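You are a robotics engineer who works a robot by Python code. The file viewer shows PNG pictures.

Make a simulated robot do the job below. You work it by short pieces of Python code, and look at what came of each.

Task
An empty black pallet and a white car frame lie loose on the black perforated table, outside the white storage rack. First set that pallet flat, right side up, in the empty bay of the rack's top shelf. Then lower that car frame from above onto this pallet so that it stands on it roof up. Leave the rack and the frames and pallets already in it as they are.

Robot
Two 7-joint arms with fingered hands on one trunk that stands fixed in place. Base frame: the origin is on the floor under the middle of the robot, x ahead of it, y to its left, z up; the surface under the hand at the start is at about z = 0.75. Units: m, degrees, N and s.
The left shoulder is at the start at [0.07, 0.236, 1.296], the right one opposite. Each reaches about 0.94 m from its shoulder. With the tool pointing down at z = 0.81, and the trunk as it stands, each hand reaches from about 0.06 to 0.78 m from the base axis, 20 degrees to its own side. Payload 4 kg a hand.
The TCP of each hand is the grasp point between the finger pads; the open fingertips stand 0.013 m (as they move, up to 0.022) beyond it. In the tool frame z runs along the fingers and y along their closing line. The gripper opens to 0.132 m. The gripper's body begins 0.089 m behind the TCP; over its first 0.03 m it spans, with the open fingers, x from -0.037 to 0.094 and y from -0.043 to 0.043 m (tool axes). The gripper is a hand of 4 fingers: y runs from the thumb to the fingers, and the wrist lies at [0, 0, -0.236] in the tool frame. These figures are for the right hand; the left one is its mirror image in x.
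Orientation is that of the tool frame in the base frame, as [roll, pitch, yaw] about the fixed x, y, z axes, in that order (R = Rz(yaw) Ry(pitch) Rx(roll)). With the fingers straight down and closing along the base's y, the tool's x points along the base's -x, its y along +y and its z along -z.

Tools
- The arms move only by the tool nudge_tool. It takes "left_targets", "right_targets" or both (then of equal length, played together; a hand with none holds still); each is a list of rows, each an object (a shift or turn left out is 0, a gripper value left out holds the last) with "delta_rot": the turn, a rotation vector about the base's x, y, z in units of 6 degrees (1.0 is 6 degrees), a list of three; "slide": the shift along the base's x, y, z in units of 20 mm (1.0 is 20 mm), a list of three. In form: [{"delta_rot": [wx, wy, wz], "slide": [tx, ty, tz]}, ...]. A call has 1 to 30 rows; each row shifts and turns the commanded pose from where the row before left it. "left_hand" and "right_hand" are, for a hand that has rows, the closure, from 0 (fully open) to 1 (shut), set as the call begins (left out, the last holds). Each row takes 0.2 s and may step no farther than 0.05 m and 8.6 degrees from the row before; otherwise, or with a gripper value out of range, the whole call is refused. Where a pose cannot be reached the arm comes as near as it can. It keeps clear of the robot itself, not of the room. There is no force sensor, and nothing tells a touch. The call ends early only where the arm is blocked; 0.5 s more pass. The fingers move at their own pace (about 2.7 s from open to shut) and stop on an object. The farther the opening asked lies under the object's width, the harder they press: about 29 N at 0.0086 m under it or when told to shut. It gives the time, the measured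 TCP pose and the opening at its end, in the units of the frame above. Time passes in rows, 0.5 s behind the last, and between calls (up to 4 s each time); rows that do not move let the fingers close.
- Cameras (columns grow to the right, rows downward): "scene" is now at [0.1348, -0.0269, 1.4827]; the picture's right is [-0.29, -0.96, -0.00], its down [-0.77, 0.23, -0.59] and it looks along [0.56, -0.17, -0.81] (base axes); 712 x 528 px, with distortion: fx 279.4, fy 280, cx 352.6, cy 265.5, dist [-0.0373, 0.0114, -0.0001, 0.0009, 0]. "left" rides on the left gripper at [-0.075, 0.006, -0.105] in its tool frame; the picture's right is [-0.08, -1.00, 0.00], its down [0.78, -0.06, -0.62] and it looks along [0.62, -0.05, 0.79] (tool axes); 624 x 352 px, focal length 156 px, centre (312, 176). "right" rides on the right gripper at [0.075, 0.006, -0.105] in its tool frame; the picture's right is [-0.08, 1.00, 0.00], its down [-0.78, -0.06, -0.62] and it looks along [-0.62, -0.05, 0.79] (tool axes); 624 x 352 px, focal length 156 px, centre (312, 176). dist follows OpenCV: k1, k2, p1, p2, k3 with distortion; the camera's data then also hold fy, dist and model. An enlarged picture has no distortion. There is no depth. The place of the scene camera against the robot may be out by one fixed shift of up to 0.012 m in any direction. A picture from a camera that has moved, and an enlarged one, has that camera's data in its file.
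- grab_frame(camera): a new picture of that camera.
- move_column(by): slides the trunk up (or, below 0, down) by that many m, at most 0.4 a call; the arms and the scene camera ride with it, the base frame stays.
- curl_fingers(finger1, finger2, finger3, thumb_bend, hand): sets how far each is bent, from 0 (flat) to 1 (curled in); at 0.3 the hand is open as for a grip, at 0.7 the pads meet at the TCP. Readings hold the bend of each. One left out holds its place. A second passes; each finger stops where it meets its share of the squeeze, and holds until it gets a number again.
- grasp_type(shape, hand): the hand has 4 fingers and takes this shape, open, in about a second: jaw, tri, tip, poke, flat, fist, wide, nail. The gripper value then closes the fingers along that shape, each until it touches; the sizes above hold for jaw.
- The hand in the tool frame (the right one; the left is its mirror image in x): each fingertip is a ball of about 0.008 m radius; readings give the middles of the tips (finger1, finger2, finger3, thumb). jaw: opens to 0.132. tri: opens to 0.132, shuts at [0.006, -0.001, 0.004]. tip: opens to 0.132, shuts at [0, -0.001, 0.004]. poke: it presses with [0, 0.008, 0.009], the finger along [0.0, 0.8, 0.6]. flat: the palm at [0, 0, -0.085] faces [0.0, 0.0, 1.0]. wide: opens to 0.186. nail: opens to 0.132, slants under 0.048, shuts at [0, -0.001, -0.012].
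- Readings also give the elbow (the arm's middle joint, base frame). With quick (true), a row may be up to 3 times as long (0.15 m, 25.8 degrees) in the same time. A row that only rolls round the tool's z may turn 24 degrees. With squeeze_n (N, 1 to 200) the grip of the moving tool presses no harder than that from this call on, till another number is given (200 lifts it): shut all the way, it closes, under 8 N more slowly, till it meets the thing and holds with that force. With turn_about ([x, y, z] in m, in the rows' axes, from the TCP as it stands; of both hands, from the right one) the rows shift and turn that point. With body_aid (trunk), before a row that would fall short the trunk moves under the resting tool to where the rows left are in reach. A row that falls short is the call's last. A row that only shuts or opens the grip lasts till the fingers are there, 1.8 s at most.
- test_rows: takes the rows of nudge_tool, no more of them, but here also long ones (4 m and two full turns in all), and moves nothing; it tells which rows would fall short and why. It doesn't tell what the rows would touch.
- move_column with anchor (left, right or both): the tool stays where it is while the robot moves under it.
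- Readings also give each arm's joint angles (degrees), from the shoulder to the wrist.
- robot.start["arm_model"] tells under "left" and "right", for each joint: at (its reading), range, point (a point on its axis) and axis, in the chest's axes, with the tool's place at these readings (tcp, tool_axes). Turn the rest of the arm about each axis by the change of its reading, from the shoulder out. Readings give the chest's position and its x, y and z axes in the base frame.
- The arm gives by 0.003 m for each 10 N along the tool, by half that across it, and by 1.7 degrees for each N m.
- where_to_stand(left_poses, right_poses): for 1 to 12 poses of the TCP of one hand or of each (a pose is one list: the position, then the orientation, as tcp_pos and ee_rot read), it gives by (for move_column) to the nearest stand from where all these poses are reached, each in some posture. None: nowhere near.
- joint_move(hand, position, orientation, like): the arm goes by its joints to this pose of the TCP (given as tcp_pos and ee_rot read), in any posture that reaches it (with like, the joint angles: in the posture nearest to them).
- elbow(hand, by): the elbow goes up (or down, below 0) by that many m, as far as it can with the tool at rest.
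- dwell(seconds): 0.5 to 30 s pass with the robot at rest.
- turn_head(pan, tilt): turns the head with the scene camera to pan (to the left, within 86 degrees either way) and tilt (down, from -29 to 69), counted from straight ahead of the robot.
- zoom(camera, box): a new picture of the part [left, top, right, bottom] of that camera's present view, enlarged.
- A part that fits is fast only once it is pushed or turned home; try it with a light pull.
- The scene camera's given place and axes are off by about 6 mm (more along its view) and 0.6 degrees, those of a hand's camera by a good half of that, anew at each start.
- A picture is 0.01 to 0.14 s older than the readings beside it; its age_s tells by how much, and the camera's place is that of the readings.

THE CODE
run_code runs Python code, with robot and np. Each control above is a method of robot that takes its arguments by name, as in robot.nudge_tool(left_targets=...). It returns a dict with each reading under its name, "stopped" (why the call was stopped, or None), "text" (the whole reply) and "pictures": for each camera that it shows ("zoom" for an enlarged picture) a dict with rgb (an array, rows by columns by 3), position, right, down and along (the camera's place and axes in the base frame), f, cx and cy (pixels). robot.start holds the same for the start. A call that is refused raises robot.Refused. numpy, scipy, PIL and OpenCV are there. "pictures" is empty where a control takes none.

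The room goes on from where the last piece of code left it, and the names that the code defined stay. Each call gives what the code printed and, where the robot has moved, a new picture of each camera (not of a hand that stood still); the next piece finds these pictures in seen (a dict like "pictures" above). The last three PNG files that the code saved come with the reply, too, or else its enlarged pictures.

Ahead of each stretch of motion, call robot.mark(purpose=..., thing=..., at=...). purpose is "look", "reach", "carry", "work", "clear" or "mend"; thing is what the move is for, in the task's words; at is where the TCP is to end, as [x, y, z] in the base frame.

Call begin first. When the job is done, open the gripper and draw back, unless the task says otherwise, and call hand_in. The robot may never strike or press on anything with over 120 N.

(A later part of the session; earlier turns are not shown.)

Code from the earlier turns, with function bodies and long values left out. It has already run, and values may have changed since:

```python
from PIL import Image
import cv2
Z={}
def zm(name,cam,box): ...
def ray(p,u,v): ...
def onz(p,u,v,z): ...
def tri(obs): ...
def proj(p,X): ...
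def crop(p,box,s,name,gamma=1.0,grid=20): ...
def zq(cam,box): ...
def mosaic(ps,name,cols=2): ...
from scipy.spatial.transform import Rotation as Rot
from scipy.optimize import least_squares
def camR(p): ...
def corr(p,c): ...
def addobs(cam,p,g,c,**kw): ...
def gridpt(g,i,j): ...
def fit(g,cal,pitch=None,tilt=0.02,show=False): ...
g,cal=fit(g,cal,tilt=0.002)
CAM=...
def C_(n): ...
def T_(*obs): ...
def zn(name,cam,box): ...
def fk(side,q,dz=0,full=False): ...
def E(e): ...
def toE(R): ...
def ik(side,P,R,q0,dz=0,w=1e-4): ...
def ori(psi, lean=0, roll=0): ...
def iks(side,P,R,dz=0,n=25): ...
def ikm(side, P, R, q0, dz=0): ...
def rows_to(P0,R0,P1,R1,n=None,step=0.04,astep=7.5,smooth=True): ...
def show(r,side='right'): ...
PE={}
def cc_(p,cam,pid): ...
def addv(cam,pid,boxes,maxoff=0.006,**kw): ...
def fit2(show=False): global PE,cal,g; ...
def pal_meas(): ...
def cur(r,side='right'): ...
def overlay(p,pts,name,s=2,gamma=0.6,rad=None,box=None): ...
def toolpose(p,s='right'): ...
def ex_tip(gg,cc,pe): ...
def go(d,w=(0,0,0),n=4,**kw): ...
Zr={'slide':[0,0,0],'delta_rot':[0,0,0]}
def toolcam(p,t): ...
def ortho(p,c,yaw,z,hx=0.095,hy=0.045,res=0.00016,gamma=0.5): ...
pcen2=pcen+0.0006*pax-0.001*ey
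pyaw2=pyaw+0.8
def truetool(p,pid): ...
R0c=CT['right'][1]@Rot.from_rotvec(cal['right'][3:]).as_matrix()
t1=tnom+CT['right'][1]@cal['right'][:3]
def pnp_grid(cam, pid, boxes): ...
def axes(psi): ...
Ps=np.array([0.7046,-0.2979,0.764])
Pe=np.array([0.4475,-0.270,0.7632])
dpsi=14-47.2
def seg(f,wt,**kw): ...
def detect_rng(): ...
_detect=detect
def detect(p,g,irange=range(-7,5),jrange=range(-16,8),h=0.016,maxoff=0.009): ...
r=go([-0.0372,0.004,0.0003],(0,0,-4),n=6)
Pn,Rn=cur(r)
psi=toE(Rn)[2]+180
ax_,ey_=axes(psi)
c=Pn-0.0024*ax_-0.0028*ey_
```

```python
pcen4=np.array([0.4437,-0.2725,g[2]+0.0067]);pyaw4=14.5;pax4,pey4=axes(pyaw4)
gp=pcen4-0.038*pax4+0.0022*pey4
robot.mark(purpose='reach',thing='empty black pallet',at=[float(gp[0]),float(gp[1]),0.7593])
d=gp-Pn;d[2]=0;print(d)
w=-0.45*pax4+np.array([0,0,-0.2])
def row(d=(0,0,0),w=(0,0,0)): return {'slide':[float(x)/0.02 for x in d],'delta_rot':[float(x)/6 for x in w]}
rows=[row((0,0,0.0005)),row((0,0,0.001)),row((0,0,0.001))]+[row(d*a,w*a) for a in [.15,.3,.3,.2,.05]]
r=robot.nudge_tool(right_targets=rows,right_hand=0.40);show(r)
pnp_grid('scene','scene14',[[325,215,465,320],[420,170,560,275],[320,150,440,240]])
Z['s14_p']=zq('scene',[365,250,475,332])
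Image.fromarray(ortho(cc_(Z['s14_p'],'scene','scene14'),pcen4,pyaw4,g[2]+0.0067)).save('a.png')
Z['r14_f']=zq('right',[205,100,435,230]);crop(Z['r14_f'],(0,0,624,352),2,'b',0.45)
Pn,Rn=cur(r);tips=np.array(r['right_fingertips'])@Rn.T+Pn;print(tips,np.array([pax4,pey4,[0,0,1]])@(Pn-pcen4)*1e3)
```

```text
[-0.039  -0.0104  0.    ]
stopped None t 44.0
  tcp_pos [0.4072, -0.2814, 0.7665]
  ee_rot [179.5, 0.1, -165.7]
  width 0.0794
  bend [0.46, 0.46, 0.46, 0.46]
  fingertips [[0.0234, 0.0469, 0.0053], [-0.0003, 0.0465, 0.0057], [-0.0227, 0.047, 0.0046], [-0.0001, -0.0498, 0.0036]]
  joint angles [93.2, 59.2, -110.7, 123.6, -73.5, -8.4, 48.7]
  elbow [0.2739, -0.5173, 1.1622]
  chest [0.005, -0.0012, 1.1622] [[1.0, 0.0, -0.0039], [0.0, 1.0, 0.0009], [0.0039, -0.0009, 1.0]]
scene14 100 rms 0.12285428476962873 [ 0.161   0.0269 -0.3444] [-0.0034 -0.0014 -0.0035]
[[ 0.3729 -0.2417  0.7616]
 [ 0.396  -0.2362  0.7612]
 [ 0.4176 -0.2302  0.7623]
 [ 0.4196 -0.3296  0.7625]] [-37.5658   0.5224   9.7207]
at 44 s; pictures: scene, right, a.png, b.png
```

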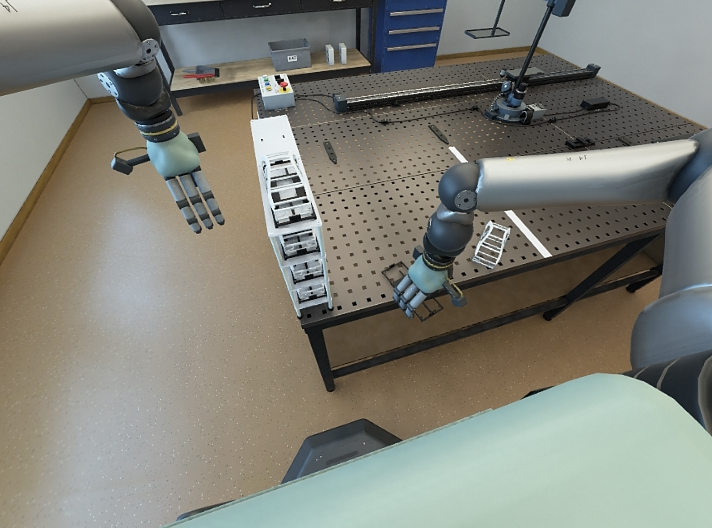

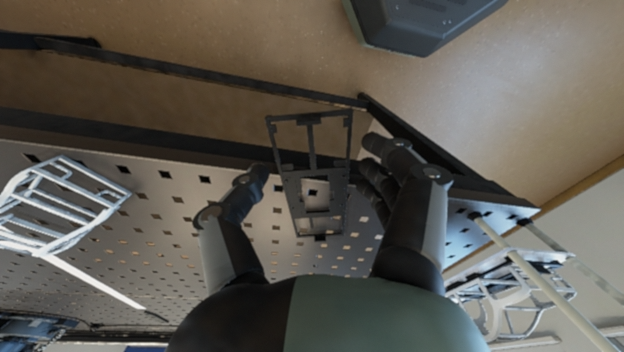

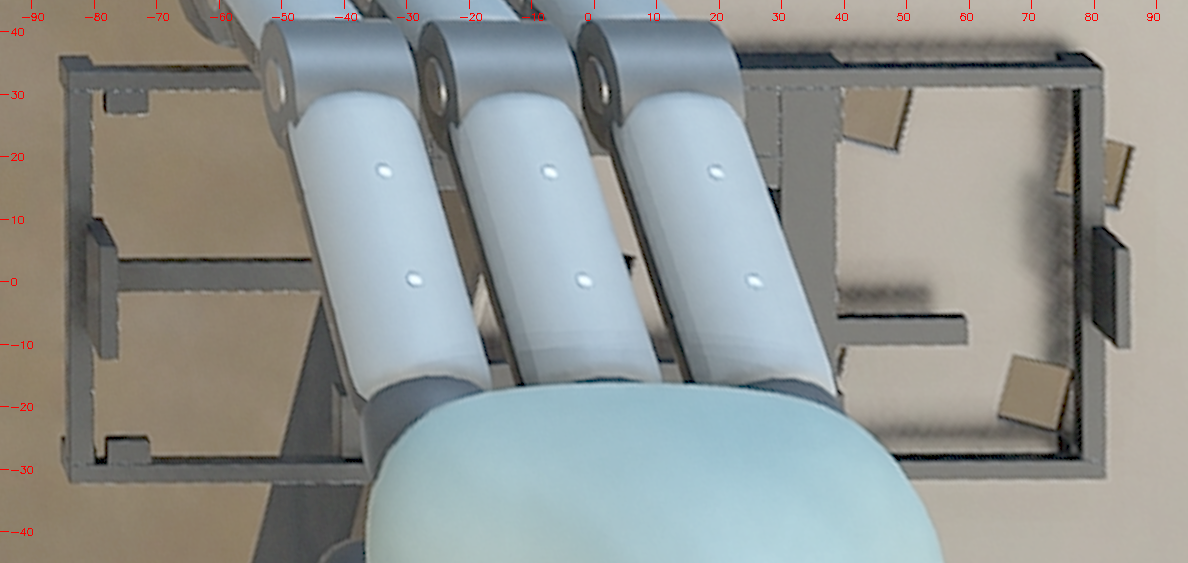

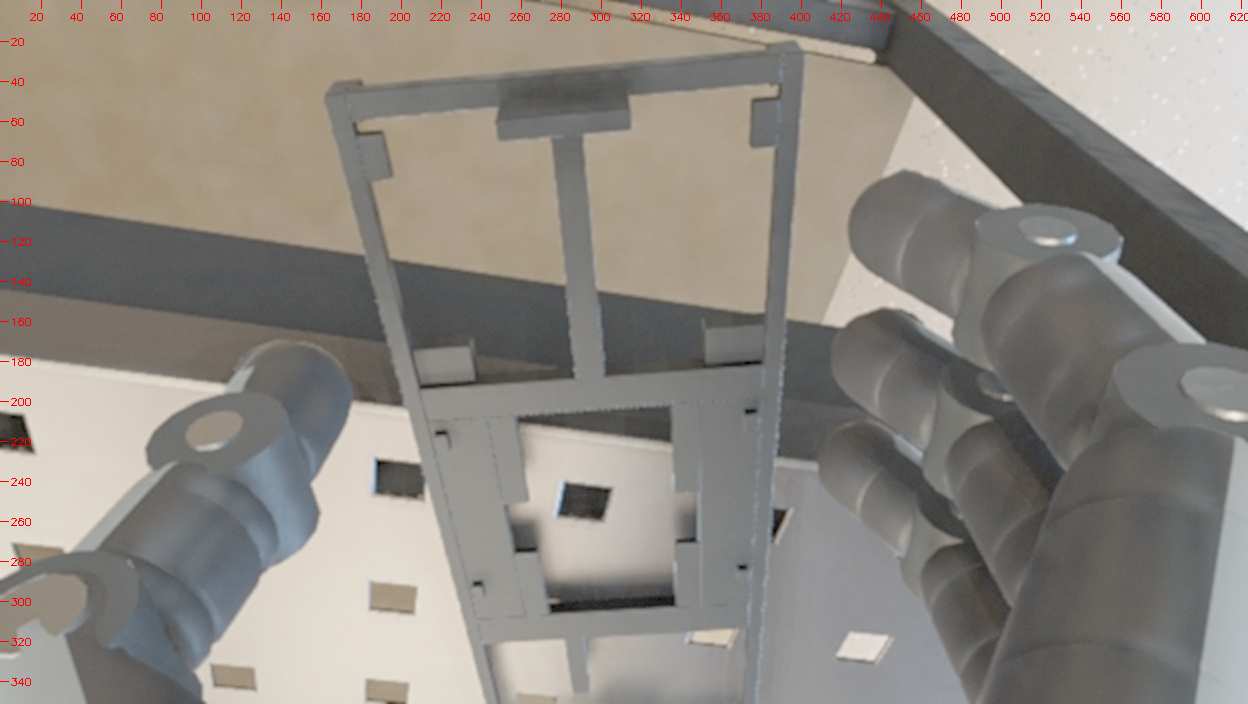

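```python
def T6(x): return Rot.from_rotvec(x[3:]).as_matrix(),np.array(x[:3])
def edgefit(views,x0,prior=None,iters=(6,4,2.5,2),step=0.002,name=None,gamma=0.5,minG=2.0,s=2):
    # views: list of (picture, segments[N,2,3] in object frame)
    x=np.array(x0,float);data=[]
    for p,segs in views:
        gimg=cv2.GaussianBlur(255*(p['rgb'].astype(np.float32)/255)**gamma,(0,0),0.7)
        pts=[];dirs=[]
        for a,b in segs:
            a=np.array(a,float);b=np.array(b,float);n=max(2,int(np.linalg.norm(b-a)/step))
            for t in (np.arange(n)+.5)/n: pts.append(a+(b-a)*t);dirs.append((b-a)/np.linalg.norm(b-a))
        data.append((p,gimg,np.array(pts),np.array(dirs)))
    for rad in iters:
        M=[]
        R,t=T6(x)
        for p,gimg,pts,dirs in data:
            uv=proj(p,pts@R.T+t);tv=proj(p,(pts+dirs*5e-4)@R.T+t)-uv;tv/=np.linalg.norm(tv,axis=1)[:,None];nv=np.stack([-tv[:,1],tv[:,0]],1)
            ss=np.arange(-rad-1,rad+1.01,0.25);prof=0
            for k in (-1.5,0,1.5):
                q=(uv[:,None]+nv[:,None]*ss[None,:,None]+tv[:,None]*k).astype(np.float32)
                prof=prof+cv2.remap(gimg,q[...,0],q[...,1],cv2.INTER_LINEAR,borderMode=cv2.BORDER_REPLICATE)/3
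            G=np.linalg.norm(prof[:,4:]-prof[:,:-4],axis=2);sm=ss[2:-2]
            W=G*np.exp(-0.5*(sm/rad)**2);j=W.argmax(1)
            H,Wd=gimg.shape[:2]
            ok=(G[np.arange(len(j)),j]>minG)&(j>0)&(j<len(sm)-1)&(uv[:,0]>3)&(uv[:,0]<Wd-4)&(uv[:,1]>3)&(uv[:,1]<H-4)
            j=np.clip(j,1,len(sm)-2);ii=np.arange(len(j))
            for _ in range(3):
                j=np.clip(j+np.sign(G[ii,j+1]-G[ii,j-1]).astype(int)*(np.maximum(G[ii,j+1],G[ii,j-1])>G[ii,j]),1,len(sm)-2)
            den=G[ii,j-1]-2*G[ii,j]+G[ii,j+1];off=np.clip(0.5*(G[ii,j-1]-G[ii,j+1])/np.where(abs(den)<1e-6,-1e-6,den),-1,1)
            m=uv+nv*(sm[j]+0.25*off)[:,None]
            M.append((p,pts[ok],m[ok],nv[ok]))
        def f(y):
            R,t=T6(y);r=[((proj(p,P@R.T+t)-m)*n).sum(1)/0.5 for p,P,m,n in M if len(P)]
            if prior is not None: r.append(prior(y))
            return np.concatenate(r)
        so=least_squares(f,x,x_scale=1e-3,loss='cauchy',f_scale=1.5);x=so.x
    R,t=T6(x);print('fit',t*1e3,'rpy',np.round(toE(R),2),'med',round(np.median(abs(so.fun))*.5,2),'n',[len(m[1]) for m in M])
    if name:
        ims=[]
        for (p,segs),(_,P,m,n) in zip(views,M):
            im=np.ascontiguousarray(cv2.resize((255*(p['rgb']/255.)**gamma).astype(np.uint8),None,fx=s,fy=s,interpolation=cv2.INTER_CUBIC))
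            for a,b in segs:
                uv=(proj(p,np.array([a,b])@R.T+t)+.5)*s-.5
                cv2.line(im,tuple(np.round(uv[0]*16).astype(int).tolist()),tuple(np.round(uv[1]*16).astype(int).tolist()),(255,0,0),1,cv2.LINE_AA,4)
            ims.append(im)
        Wm=max(i.shape[1] for i in ims)
        Image.fromarray(np.vstack([np.pad(i,((0,0),(0,Wm-i.shape[1]),(0,0))) for i in ims])).save(name+'.png')
    return x
def mm(L): return [np.array(s,float)*1e-3 for s in L]
PS=mm([[(-82,32.6,0),(82,32.6,0)],[(-82,-32.6,0),(82,-32.6,0)],[(-78.5,11,0),(-78.5,24,0)],[(-78.5,-11,0),(-78.5,-24,0)],[(-24.3,-13,0),(-24.3,13,0)],[(41,-5,0),(41,19,0)],[(41,-19,0),(41,-13,0)],[(-72,2.3,0),(-33,2.3,0)],[(-72,-2.3,0),(-33,-2.3,0)],[(-23,13.8,0),(-3,13.8,0)],[(-23,-13.8,0),(-3,-13.8,0)],[(13,13.8,0),(29,13.8,0)],[(13,-13.8,0),(29,-13.8,0)],[(82.7,12,0),(82.7,32,0)],[(82.7,-12,0),(82.7,-32,0)]])
def pose6(c,psi): return np.r_[c,0,0,np.radians(psi)]
# check on the earlier view, pallet on the table
x=edgefit([(cc_(Z['r7_p'],'right','right7'),PS)],pose6([pcen2[0],pcen2[1],0.7568],pyaw2));print('top over table',x[2]-g[2])
# now, in the tool frame
def intool(x,Pt,Rt):
    R,t=T6(x);return np.r_[Rt.T@(t-Pt),Rot.from_matrix(Rt.T@R).as_rotvec()]
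F0=E([180,0,180])
def tcam(p):
    # hand camera in a frame that is the tool frame turned upright (x ahead, y left, z up)
    q=dict(p);q['position']=F0@t1;q['right'],q['down'],q['along']=(F0@R0c).T;return q
x=edgefit([(tcam(Z['r9_f']),PS)],pose6([0.0385,-0.0035,-0.0072],0))
x=edgefit([(tcam(Z['r4_f']),PS)],pose6([0.047,-0.0035,-0.0075],0))
x14=edgefit([(tcam(Z['r14_f']),PS)],pose6([0.036,0.0,-0.0098],0),name='a')
```

```text
fit [ 704.6198 -303.0809  756.8383] rpy [-2.09  0.45 47.27] med 0.35 n [283]
top over table 0.006758997043044279
fit [38.3033 -2.9785 -6.692 ] rpy [-1.32  0.48  0.3 ] med 0.37 n [255]
fit [46.7536 -3.4575 -6.7597] rpy [-0.75  0.23  1.  ] med 0.38 n [249]
fit [35.7032 -0.2461 -8.9206] rpy [-0.96  0.65  0.51] med 0.29 n [260]
at 44 s; pictures: a.png
```

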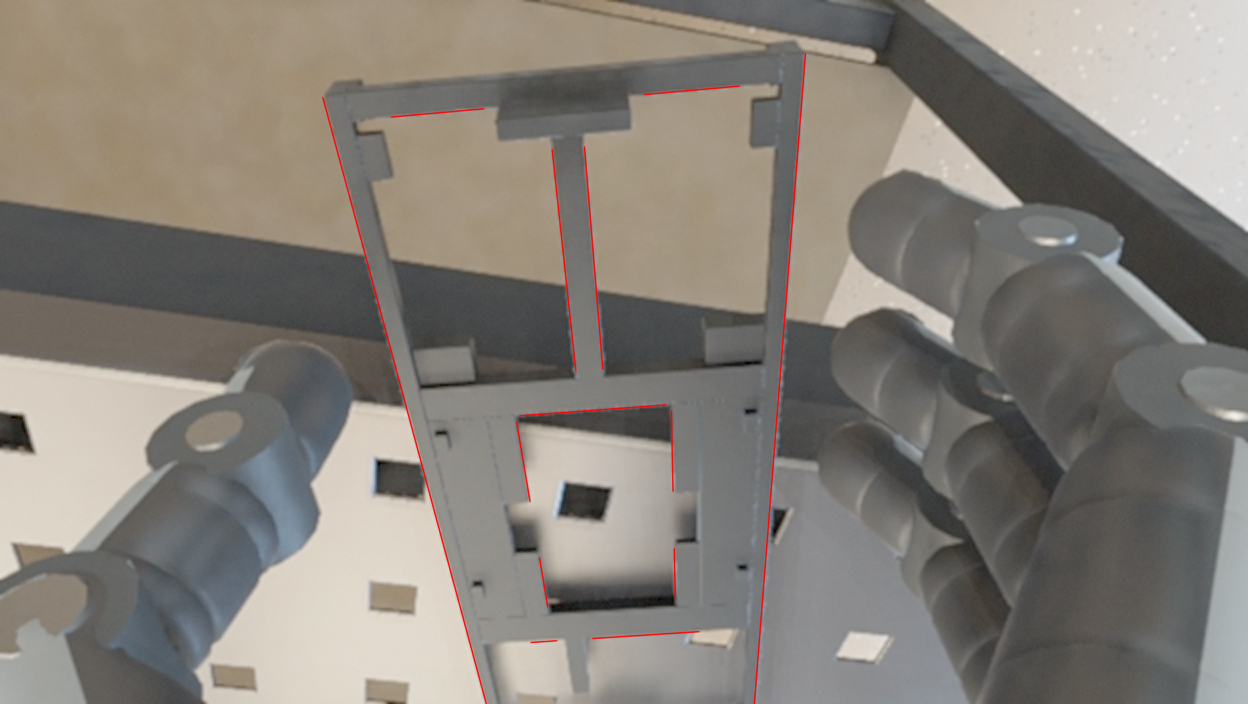

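```python
r=go(-0.002*pax4+0.0015*pey4+np.array([0,0,-0.0067]),(0,0,0.3),n=3)
p=zq('right',[205,100,435,230]);x15=edgefit([(tcam(p),PS)],pose6([0.0377,-0.0018,-0.0025],0),name='a')
```

```text
stopped None t 44.9
  tcp_pos [0.4066, -0.2806, 0.7595]
  ee_rot [179.6, 0.1, -165.3]
  width 0.0794
  bend [0.46, 0.46, 0.46, 0.46]
  fingertips [[0.0234, 0.0469, 0.0053], [-0.0003, 0.0465, 0.0057], [-0.0227, 0.047, 0.0046], [-0.0001, -0.0498, 0.0036]]
  joint angles [92.3, 59.0, -111.1, 123.3, -72.7, -9.3, 47.9]
  elbow [0.2749, -0.5157, 1.1563]
  chest [0.0049, -0.0013, 1.1622] [[1.0, 0.0, -0.0039], [0.0, 1.0, 0.001], [0.0039, -0.001, 1.0]]
fit [36.5352 -1.8786 -1.9533] rpy [-0.92  0.58 -0.03] med 0.32 n [248]
at 45 s; pictures: scene, right, a.png
```

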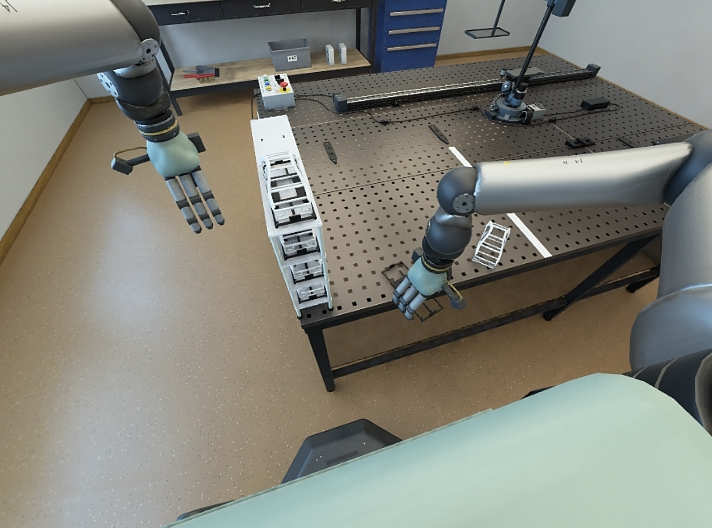

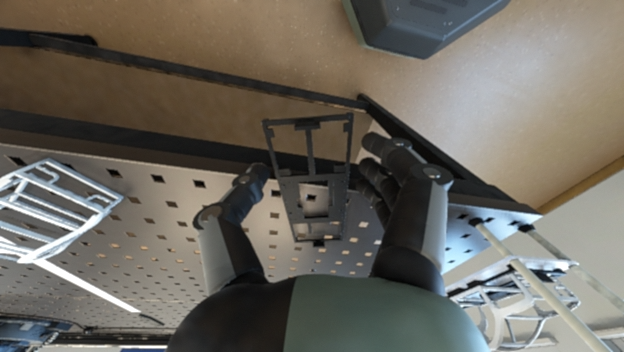

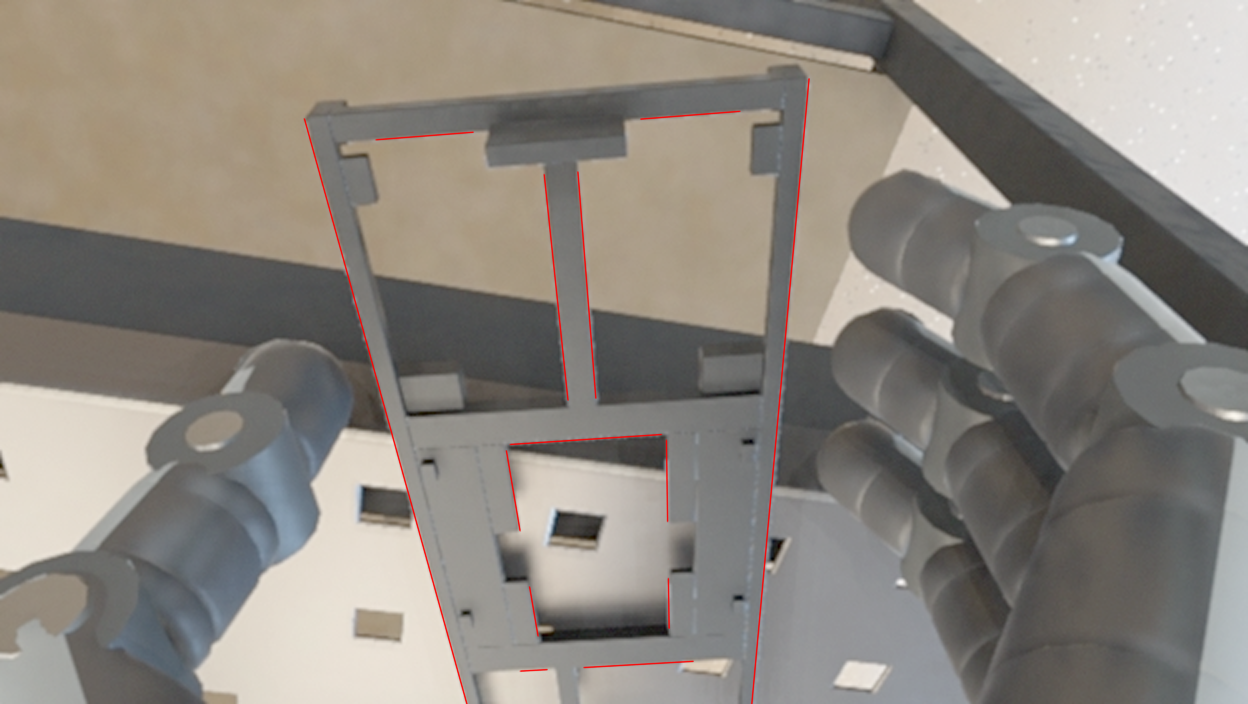

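```python
r=robot.nudge_tool(right_targets=[Zr]*5,right_hand=1.0,squeeze_n=8);show(r)
p=zq('right',[205,100,435,230]);x16=edgefit([(tcam(p),PS)],x15,name='a',iters=(8,6,4,2.5,2))
Z['s16_p']=zq('scene',[365,250,475,332]);crop(Z['s16_p'],(50,50,600,500),2,'b',0.6)
```

```text
stopped None t 46.7
  tcp_pos [0.4064, -0.2806, 0.7594]
  ee_rot [179.6, 0.1, -165.3]
  width 0.0617
  bend [0.52, 0.52, 0.53, 0.5]
  fingertips [[0.0224, 0.0378, 0.005], [0.0003, 0.037, 0.0048], [-0.0232, 0.0367, 0.0051], [-0.0004, -0.0419, 0.0022]]
  joint angles [92.3, 59.0, -111.1, 123.3, -72.7, -9.3, 48.0]
  elbow [0.271, -0.5202, 1.1583]
  chest [0.0049, -0.0012, 1.1622] [[1.0, 0.0, -0.0039], [0.0, 1.0, 0.001], [0.0039, -0.001, 1.0]]
fit [36.958  -2.7044 -1.2698] rpy [-0.36  0.69 -0.25] med 0.37 n [243]
at 47 s; pictures: scene, right, a.png, b.png
```

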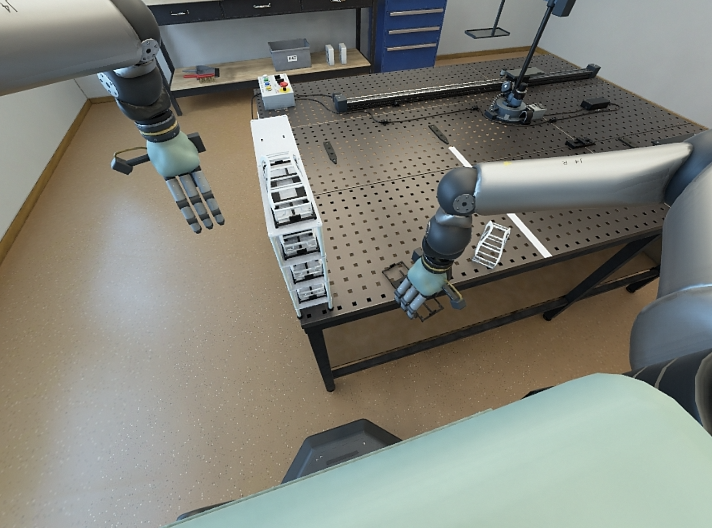

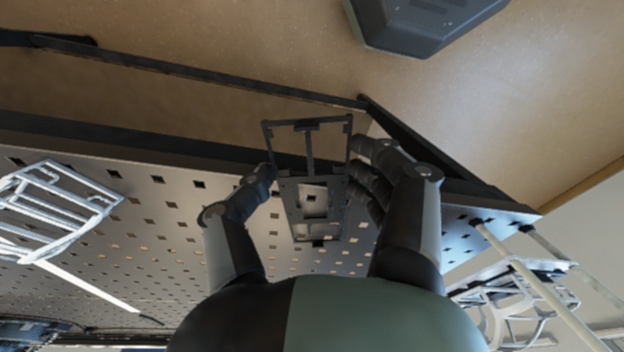

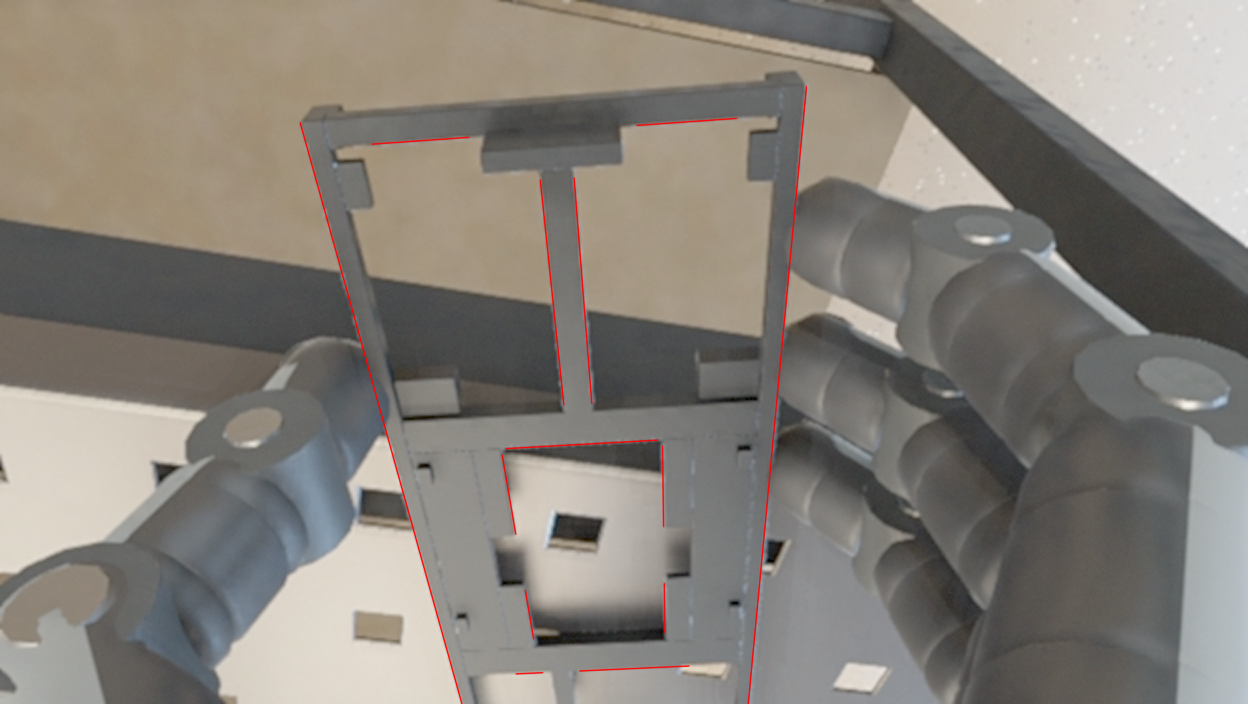

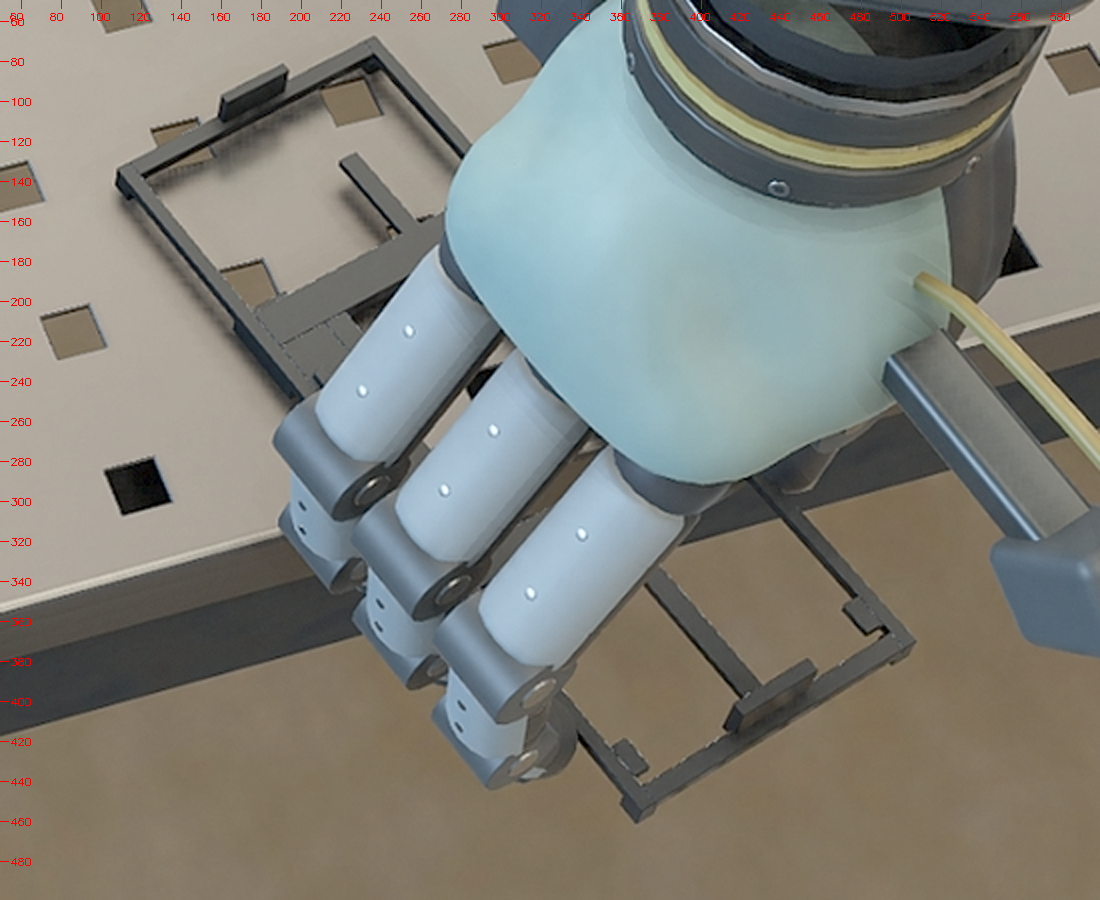

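```python
robot.mark(purpose='carry',thing='empty black pallet',at=[0.45,-0.275,0.78])
rows=[row((0,0,0.003)),row((0,0,0.005)),row((0.005,0.001,0.005)),row((0.012,0.002,0.003)),row((0.015,0.002,0.002)),row((0.012,0.001,0.002))]
r=robot.nudge_tool(right_targets=rows);show(r)
p=zq('right',[205,100,435,230]);x17=edgefit([(tcam(p),PS)],x16,name='a',iters=(8,6,4,2.5,2))
```

```text
stopped None t 48.5
  tcp_pos [0.4491, -0.2745, 0.7804]
  ee_rot [179.5, 0.0, -165.3]
  width 0.0615
  bend [0.52, 0.52, 0.53, 0.5]
  fingertips [[0.0224, 0.0378, 0.005], [0.0003, 0.037, 0.0048], [-0.0232, 0.0367, 0.0051], [-0.0004, -0.0419, 0.0022]]
  joint angles [97.6, 54.5, -111.5, 117.0, -73.9, -2.8, 46.6]
  elbow [0.2962, -0.5024, 1.175]
  chest [0.0057, -0.0001, 1.1549] [[1.0, 0.0, -0.0039], [0.0, 1.0, 0.001], [0.0039, -0.001, 1.0]]
fit [37.0741 -2.5028 -1.3719] rpy [-1.33  0.12 -0.22] med 0.25 n [239]
at 49 s; pictures: scene, right, a.png
```

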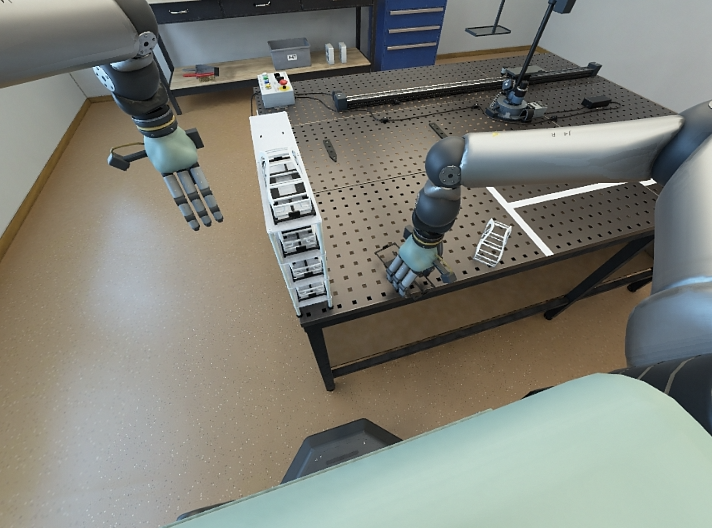

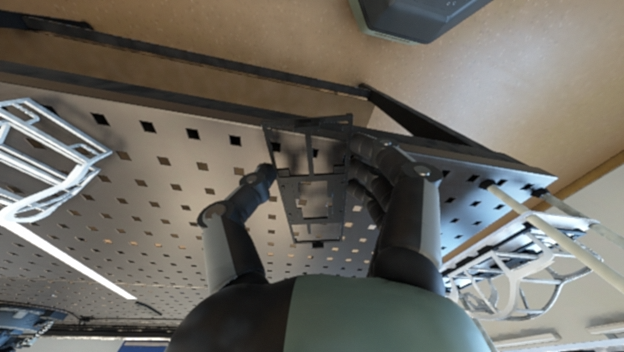

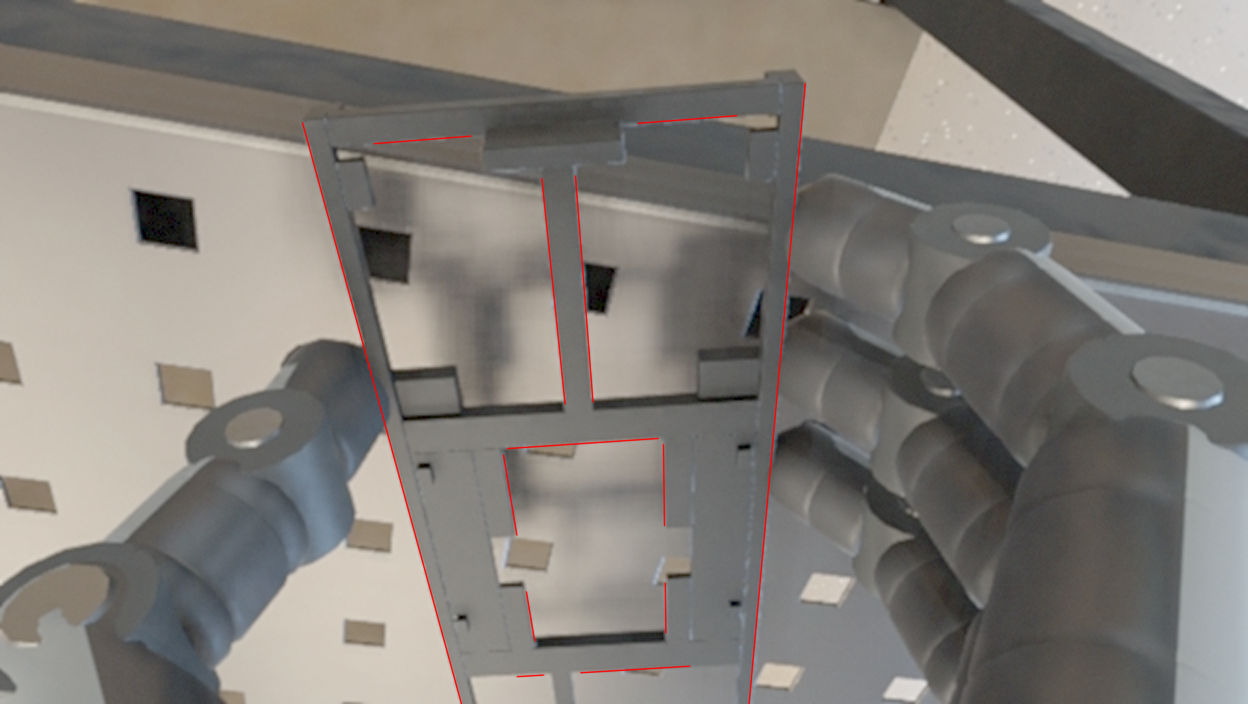

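```python
robot.mark(purpose='carry',thing='empty black pallet',at=[0.69,-0.027,1.075])
r=robot.move_column(by=0.21);show(r);show(r,'left');r18=r
def C_(n): return corr(Z[n],cal[CAM[n]]+PE[CAM[n]+'0'])
scr={'FL':T_(('bay',166.5,88),('r_bay',221,298.5))[0],'FR':T_(('bay',387.5,49.5),('r_bay',101,304))[0],'MR':T_(('bay',489.5,395),('r_bay',278.5,80.5))[0],
 'NL':T_(('rack_top',288,476.5),('l_rack2',174.5,298.5))[0],'NR':T_(('rack_top',489.5,426.5),('l_rack2',352,309.5))[0]}
scr['ML']=onz(C_('bay'),236,446,scr['MR'][2]);print(scr)
print('slots',T_(('bay',242.5,250),('r_bay',287,202.5)),T_(('bay',387,223),('r_bay',203,207)))
print('ref pallet',T_(('rack_top',307,446),('l_rack2',192.7,280)),T_(('rack_top',479.5,400),('l_rack2',352.7,287)))
p=zq('right',[205,100,435,230]);x18=edgefit([(tcam(p),PS)],x17,iters=(4,2.5,2))
Z['l18']=zq('left',[235,165,385,250]);Z['s18']=zq('scene',[240,175,335,245])
crop(Z['l18'],(0,0,624,352),2,'a',1.3);crop(Z['s18'],(0,0,712,526),2,'b',1.5)
```

```text
stopped None t 51.5
  tcp_pos [0.451, -0.2759, 0.9888]
  ee_rot [179.5, 0.0, -165.3]
  width 0.0615
  bend [0.52, 0.52, 0.53, 0.5]
  fingertips [[0.0224, 0.0378, 0.005], [0.0003, 0.037, 0.0048], [-0.0232, 0.0367, 0.0051], [-0.0004, -0.0419, 0.0022]]
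  joint angles [97.6, 54.5, -111.3, 117.1, -74.1, -2.7, 46.7]
  elbow [0.2962, -0.5015, 1.3803]
  chest [0.0058, -0.0006, 1.3642] [[1.0, 0.0, -0.0042], [0.0, 1.0, 0.0011], [0.0042, -0.0011, 1.0]]
stopped None t 51.5
  tcp_pos [0.6681, 0.1505, 1.1678]
  ee_rot [-180.0, 0.3, -77.2]
  width 0.1317
  bend [0.3, 0.3, 0.3, 0.3]
  fingertips [[-0.0223, 0.0741, 0.0048], [-0.0003, 0.0746, 0.0053], [0.024, 0.0743, 0.0049], [0.0006, -0.0761, 0.0048]]
  joint angles [116.4, 8.8, -127.4, 58.2, -76.2, 38.9, -31.6]
  elbow [0.3878, 0.2662, 1.5035]
  chest [0.0058, -0.0006, 1.3642] [[1.0, 0.0, -0.0042], [0.0, 1.0, 0.0011], [0.0042, -0.0011, 1.0]]
{'FL': array([0.8149, 0.0077, 1.0392]), 'FR': array([ 0.8149, -0.0675,  1.0392]), 'MR': array([ 0.6349, -0.0672,  1.0396]), 'NL': array([0.4508, 0.0076, 1.0398]), 'NR': array([ 0.4513, -0.0674,  1.0395]), 'ML': array([0.6349, 0.0077, 1.0396])}
slots (array([ 0.7259, -0.0056,  1.0378]), [0.0006, 0.0006]) (array([ 0.726 , -0.0516,  1.0378]), [0.0007, 0.0007])
ref pallet (array([ 0.4597, -0.0011,  1.0432]), [0.0002, 0.0002]) (array([ 0.4615, -0.0664,  1.0433]), [0.0, 0.0])
fit [36.9391 -2.5728 -1.3097] rpy [-0.81  0.15 -0.24] med 0.21 n [240]
at 52 s; pictures: scene, right, left, a.png, b.png
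```

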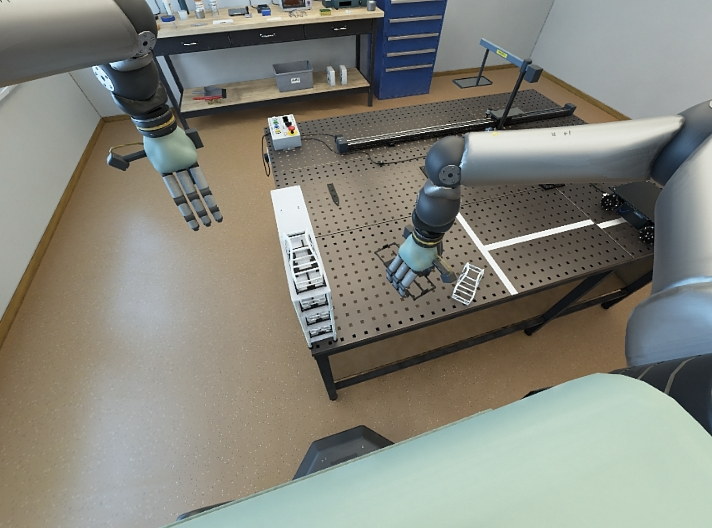

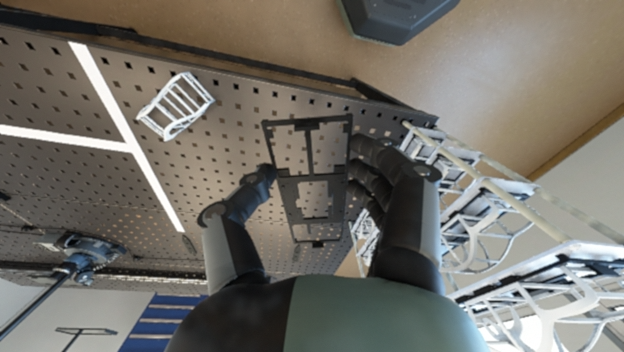

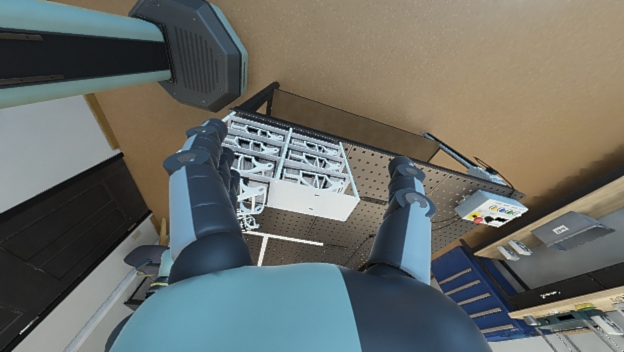

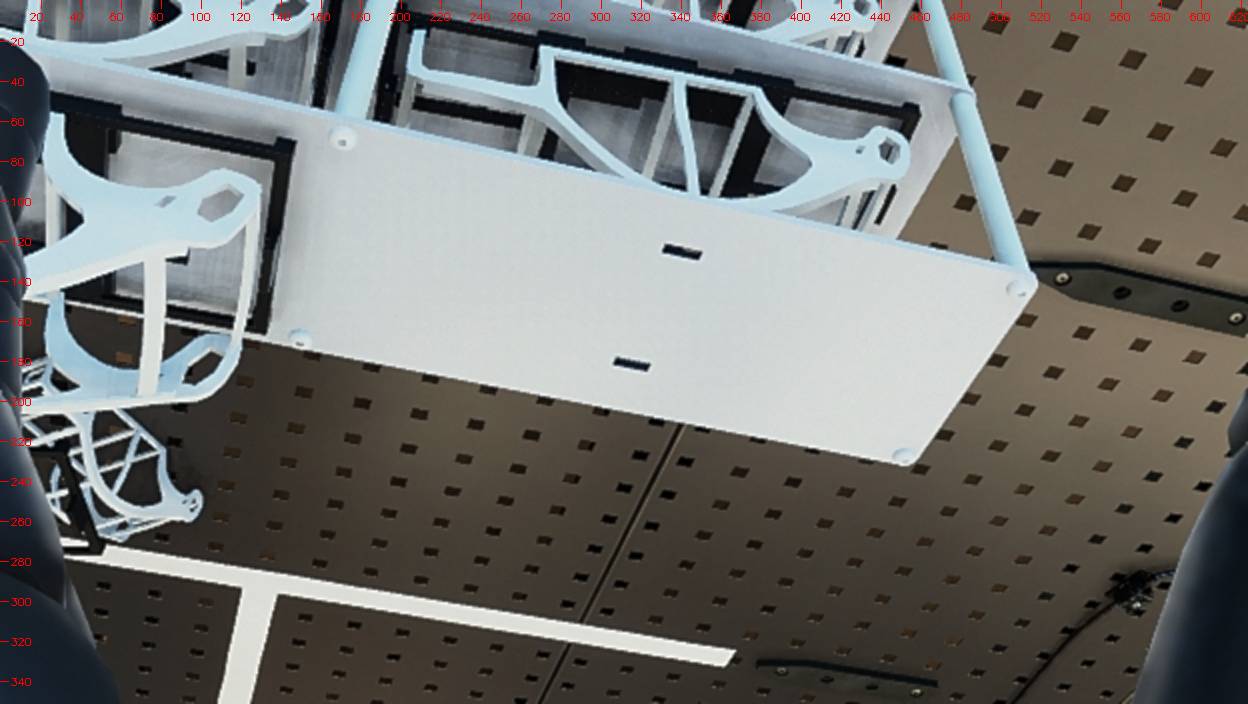

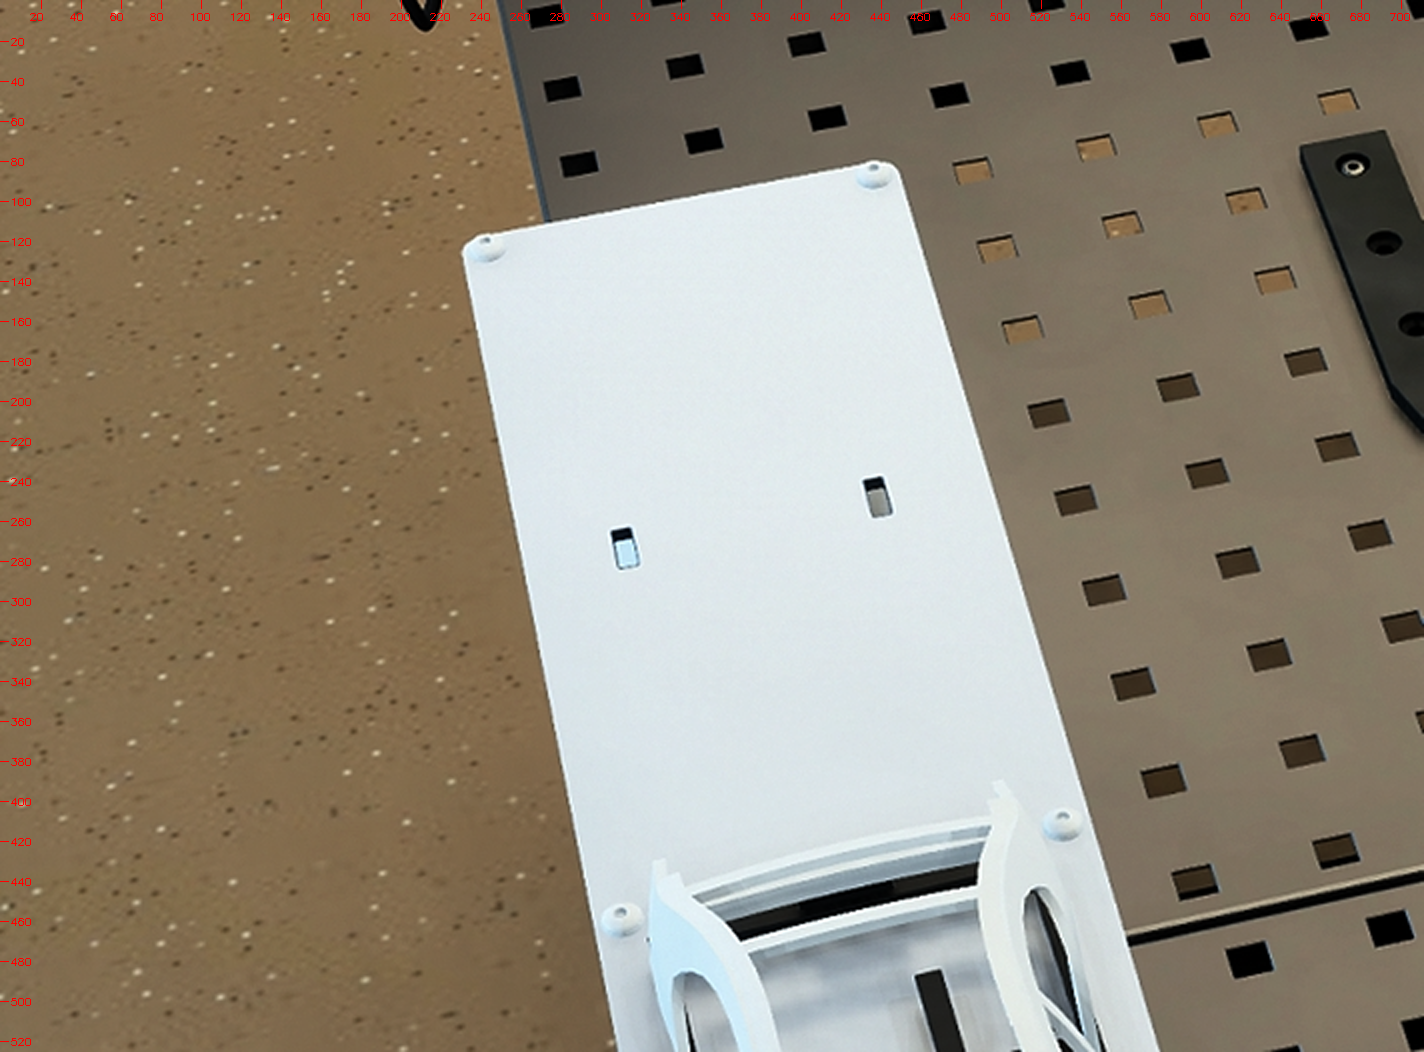

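```python
def curve_rows(ctrl,R0,R1,n,rot_end=0.85):
    ctrl=np.array(ctrl,float);t=np.linspace(0,1,400)
    from math import comb
    k=len(ctrl)-1;B=sum(comb(k,i)*(t**i*(1-t)**(k-i))[:,None]*ctrl[i] for i in range(k+1))
    s=np.r_[0,np.cumsum(np.linalg.norm(np.diff(B,axis=0),axis=1))];s/=s[-1]
    wt=np.minimum(1,np.minimum(np.arange(n)+1,n-np.arange(n))/4);u=np.r_[0,np.cumsum(wt)/wt.sum()]
    P=np.stack([np.interp(u,s,B[:,i]) for i in range(3)],1)
    w=np.degrees(Rot.from_matrix(R1@R0.T).as_rotvec());ur=np.minimum(1,u/rot_end)
    return [row(P[i+1]-P[i],w*(ur[i+1]-ur[i])) for i in range(n)],P
P0,R0=cur(r18);P0=np.array([0.450,-0.2752,0.9892])
tg=np.array([0.6876,-0.0272,1.070])
rows,P=curve_rows([P0,[0.58,-0.27,1.08],[0.70,-0.24,1.10],[0.69,-0.12,1.085],tg],R0,ori(0.2,0,0.5),18)
print(P)
t=robot.test_rows(right_targets=rows+[row((0,0,-0.02))]);print(t['text'])
```

```text
[[ 0.45   -0.2752  0.9892]
 [ 0.4559 -0.2749  0.9933]
 [ 0.4677 -0.2743  1.0012]
 [ 0.4858 -0.2729  1.0125]
 [ 0.5104 -0.2702  1.0267]
 [ 0.5355 -0.266   1.0398]
 [ 0.5607 -0.2601  1.0517]
 [ 0.5858 -0.2516  1.0623]
 [ 0.6103 -0.2399  1.0712]
 [ 0.6331 -0.2243  1.0782]
 [ 0.6528 -0.2043  1.0828]
 [ 0.6682 -0.1804  1.0849]
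 [ 0.6787 -0.1539  1.0848]
 [ 0.6849 -0.1261  1.083 ]
 [ 0.6878 -0.0978  1.0801]
 [ 0.6885 -0.0695  1.0764]
 [ 0.6882 -0.0483  1.0733]
 [ 0.6878 -0.0342  1.0711]
 [ 0.6876 -0.0272  1.07  ]]
every row is in reach
right fingertips at the last pose, as now bent (base frame): [[0.664, 0.011, 1.046], [0.687, 0.011, 1.046], [0.71, 0.011, 1.046], [0.687, -0.068, 1.047]]
at 52 s; pictures: scene
```

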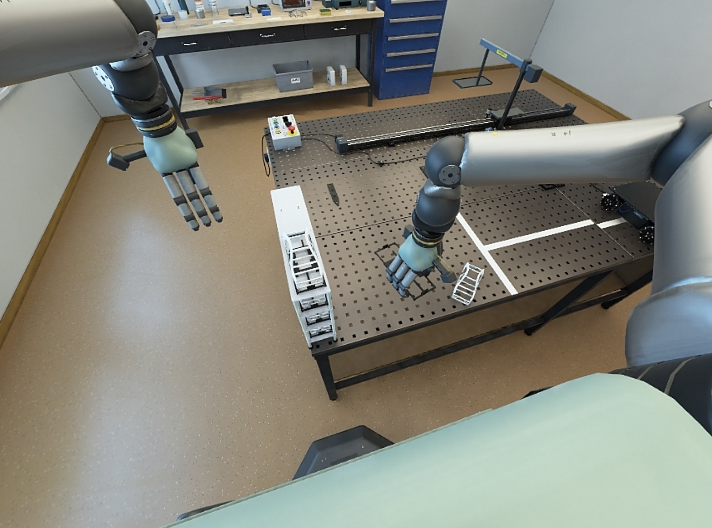

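```python
robot.mark(purpose='carry',thing='empty black pallet',at=list(map(float,tg)))
r=robot.nudge_tool(right_targets=rows);show(r);r19=r
Z['r19']=zq('right',[205,100,435,230]);x19=edgefit([(tcam(Z['r19']),PS)],x18,iters=(4,2.5,2))
Z['r19w']=zq('right',[160,50,480,230])
Z['l19']=zq('left',[235,165,385,250]);Z['s19']=zq('scene',[240,175,335,245])
crop(Z['l19'],(0,0,624,352),2,'a',1.0);crop(Z['s19'],(0,0,712,526),2,'b',1.0);crop(Z['r19w'],(0,0,624,352),2,'c',1.0)
```

```text
stopped None t 56.4
  tcp_pos [0.6863, -0.0277, 1.0704]
  ee_rot [179.4, 0.2, -179.9]
  width 0.0615
  bend [0.52, 0.52, 0.53, 0.5]
  fingertips [[0.0224, 0.0378, 0.005], [0.0003, 0.037, 0.0048], [-0.0232, 0.0367, 0.0051], [-0.0004, -0.0419, 0.0022]]
  joint angles [101.8, -11.0, -131.9, 36.2, -70.0, 42.0, 50.7]
  elbow [0.4041, -0.1492, 1.4134]
  chest [0.0075, 0.0008, 1.3675] [[1.0, 0.0, -0.0048], [0.0, 1.0, -0.0002], [0.0048, 0.0002, 1.0]]
fit [36.9412 -2.6539 -1.5201] rpy [-1.01  0.27 -0.23] med 0.31 n [245]
at 56 s; pictures: scene, right, a.png, b.png, c.png
```

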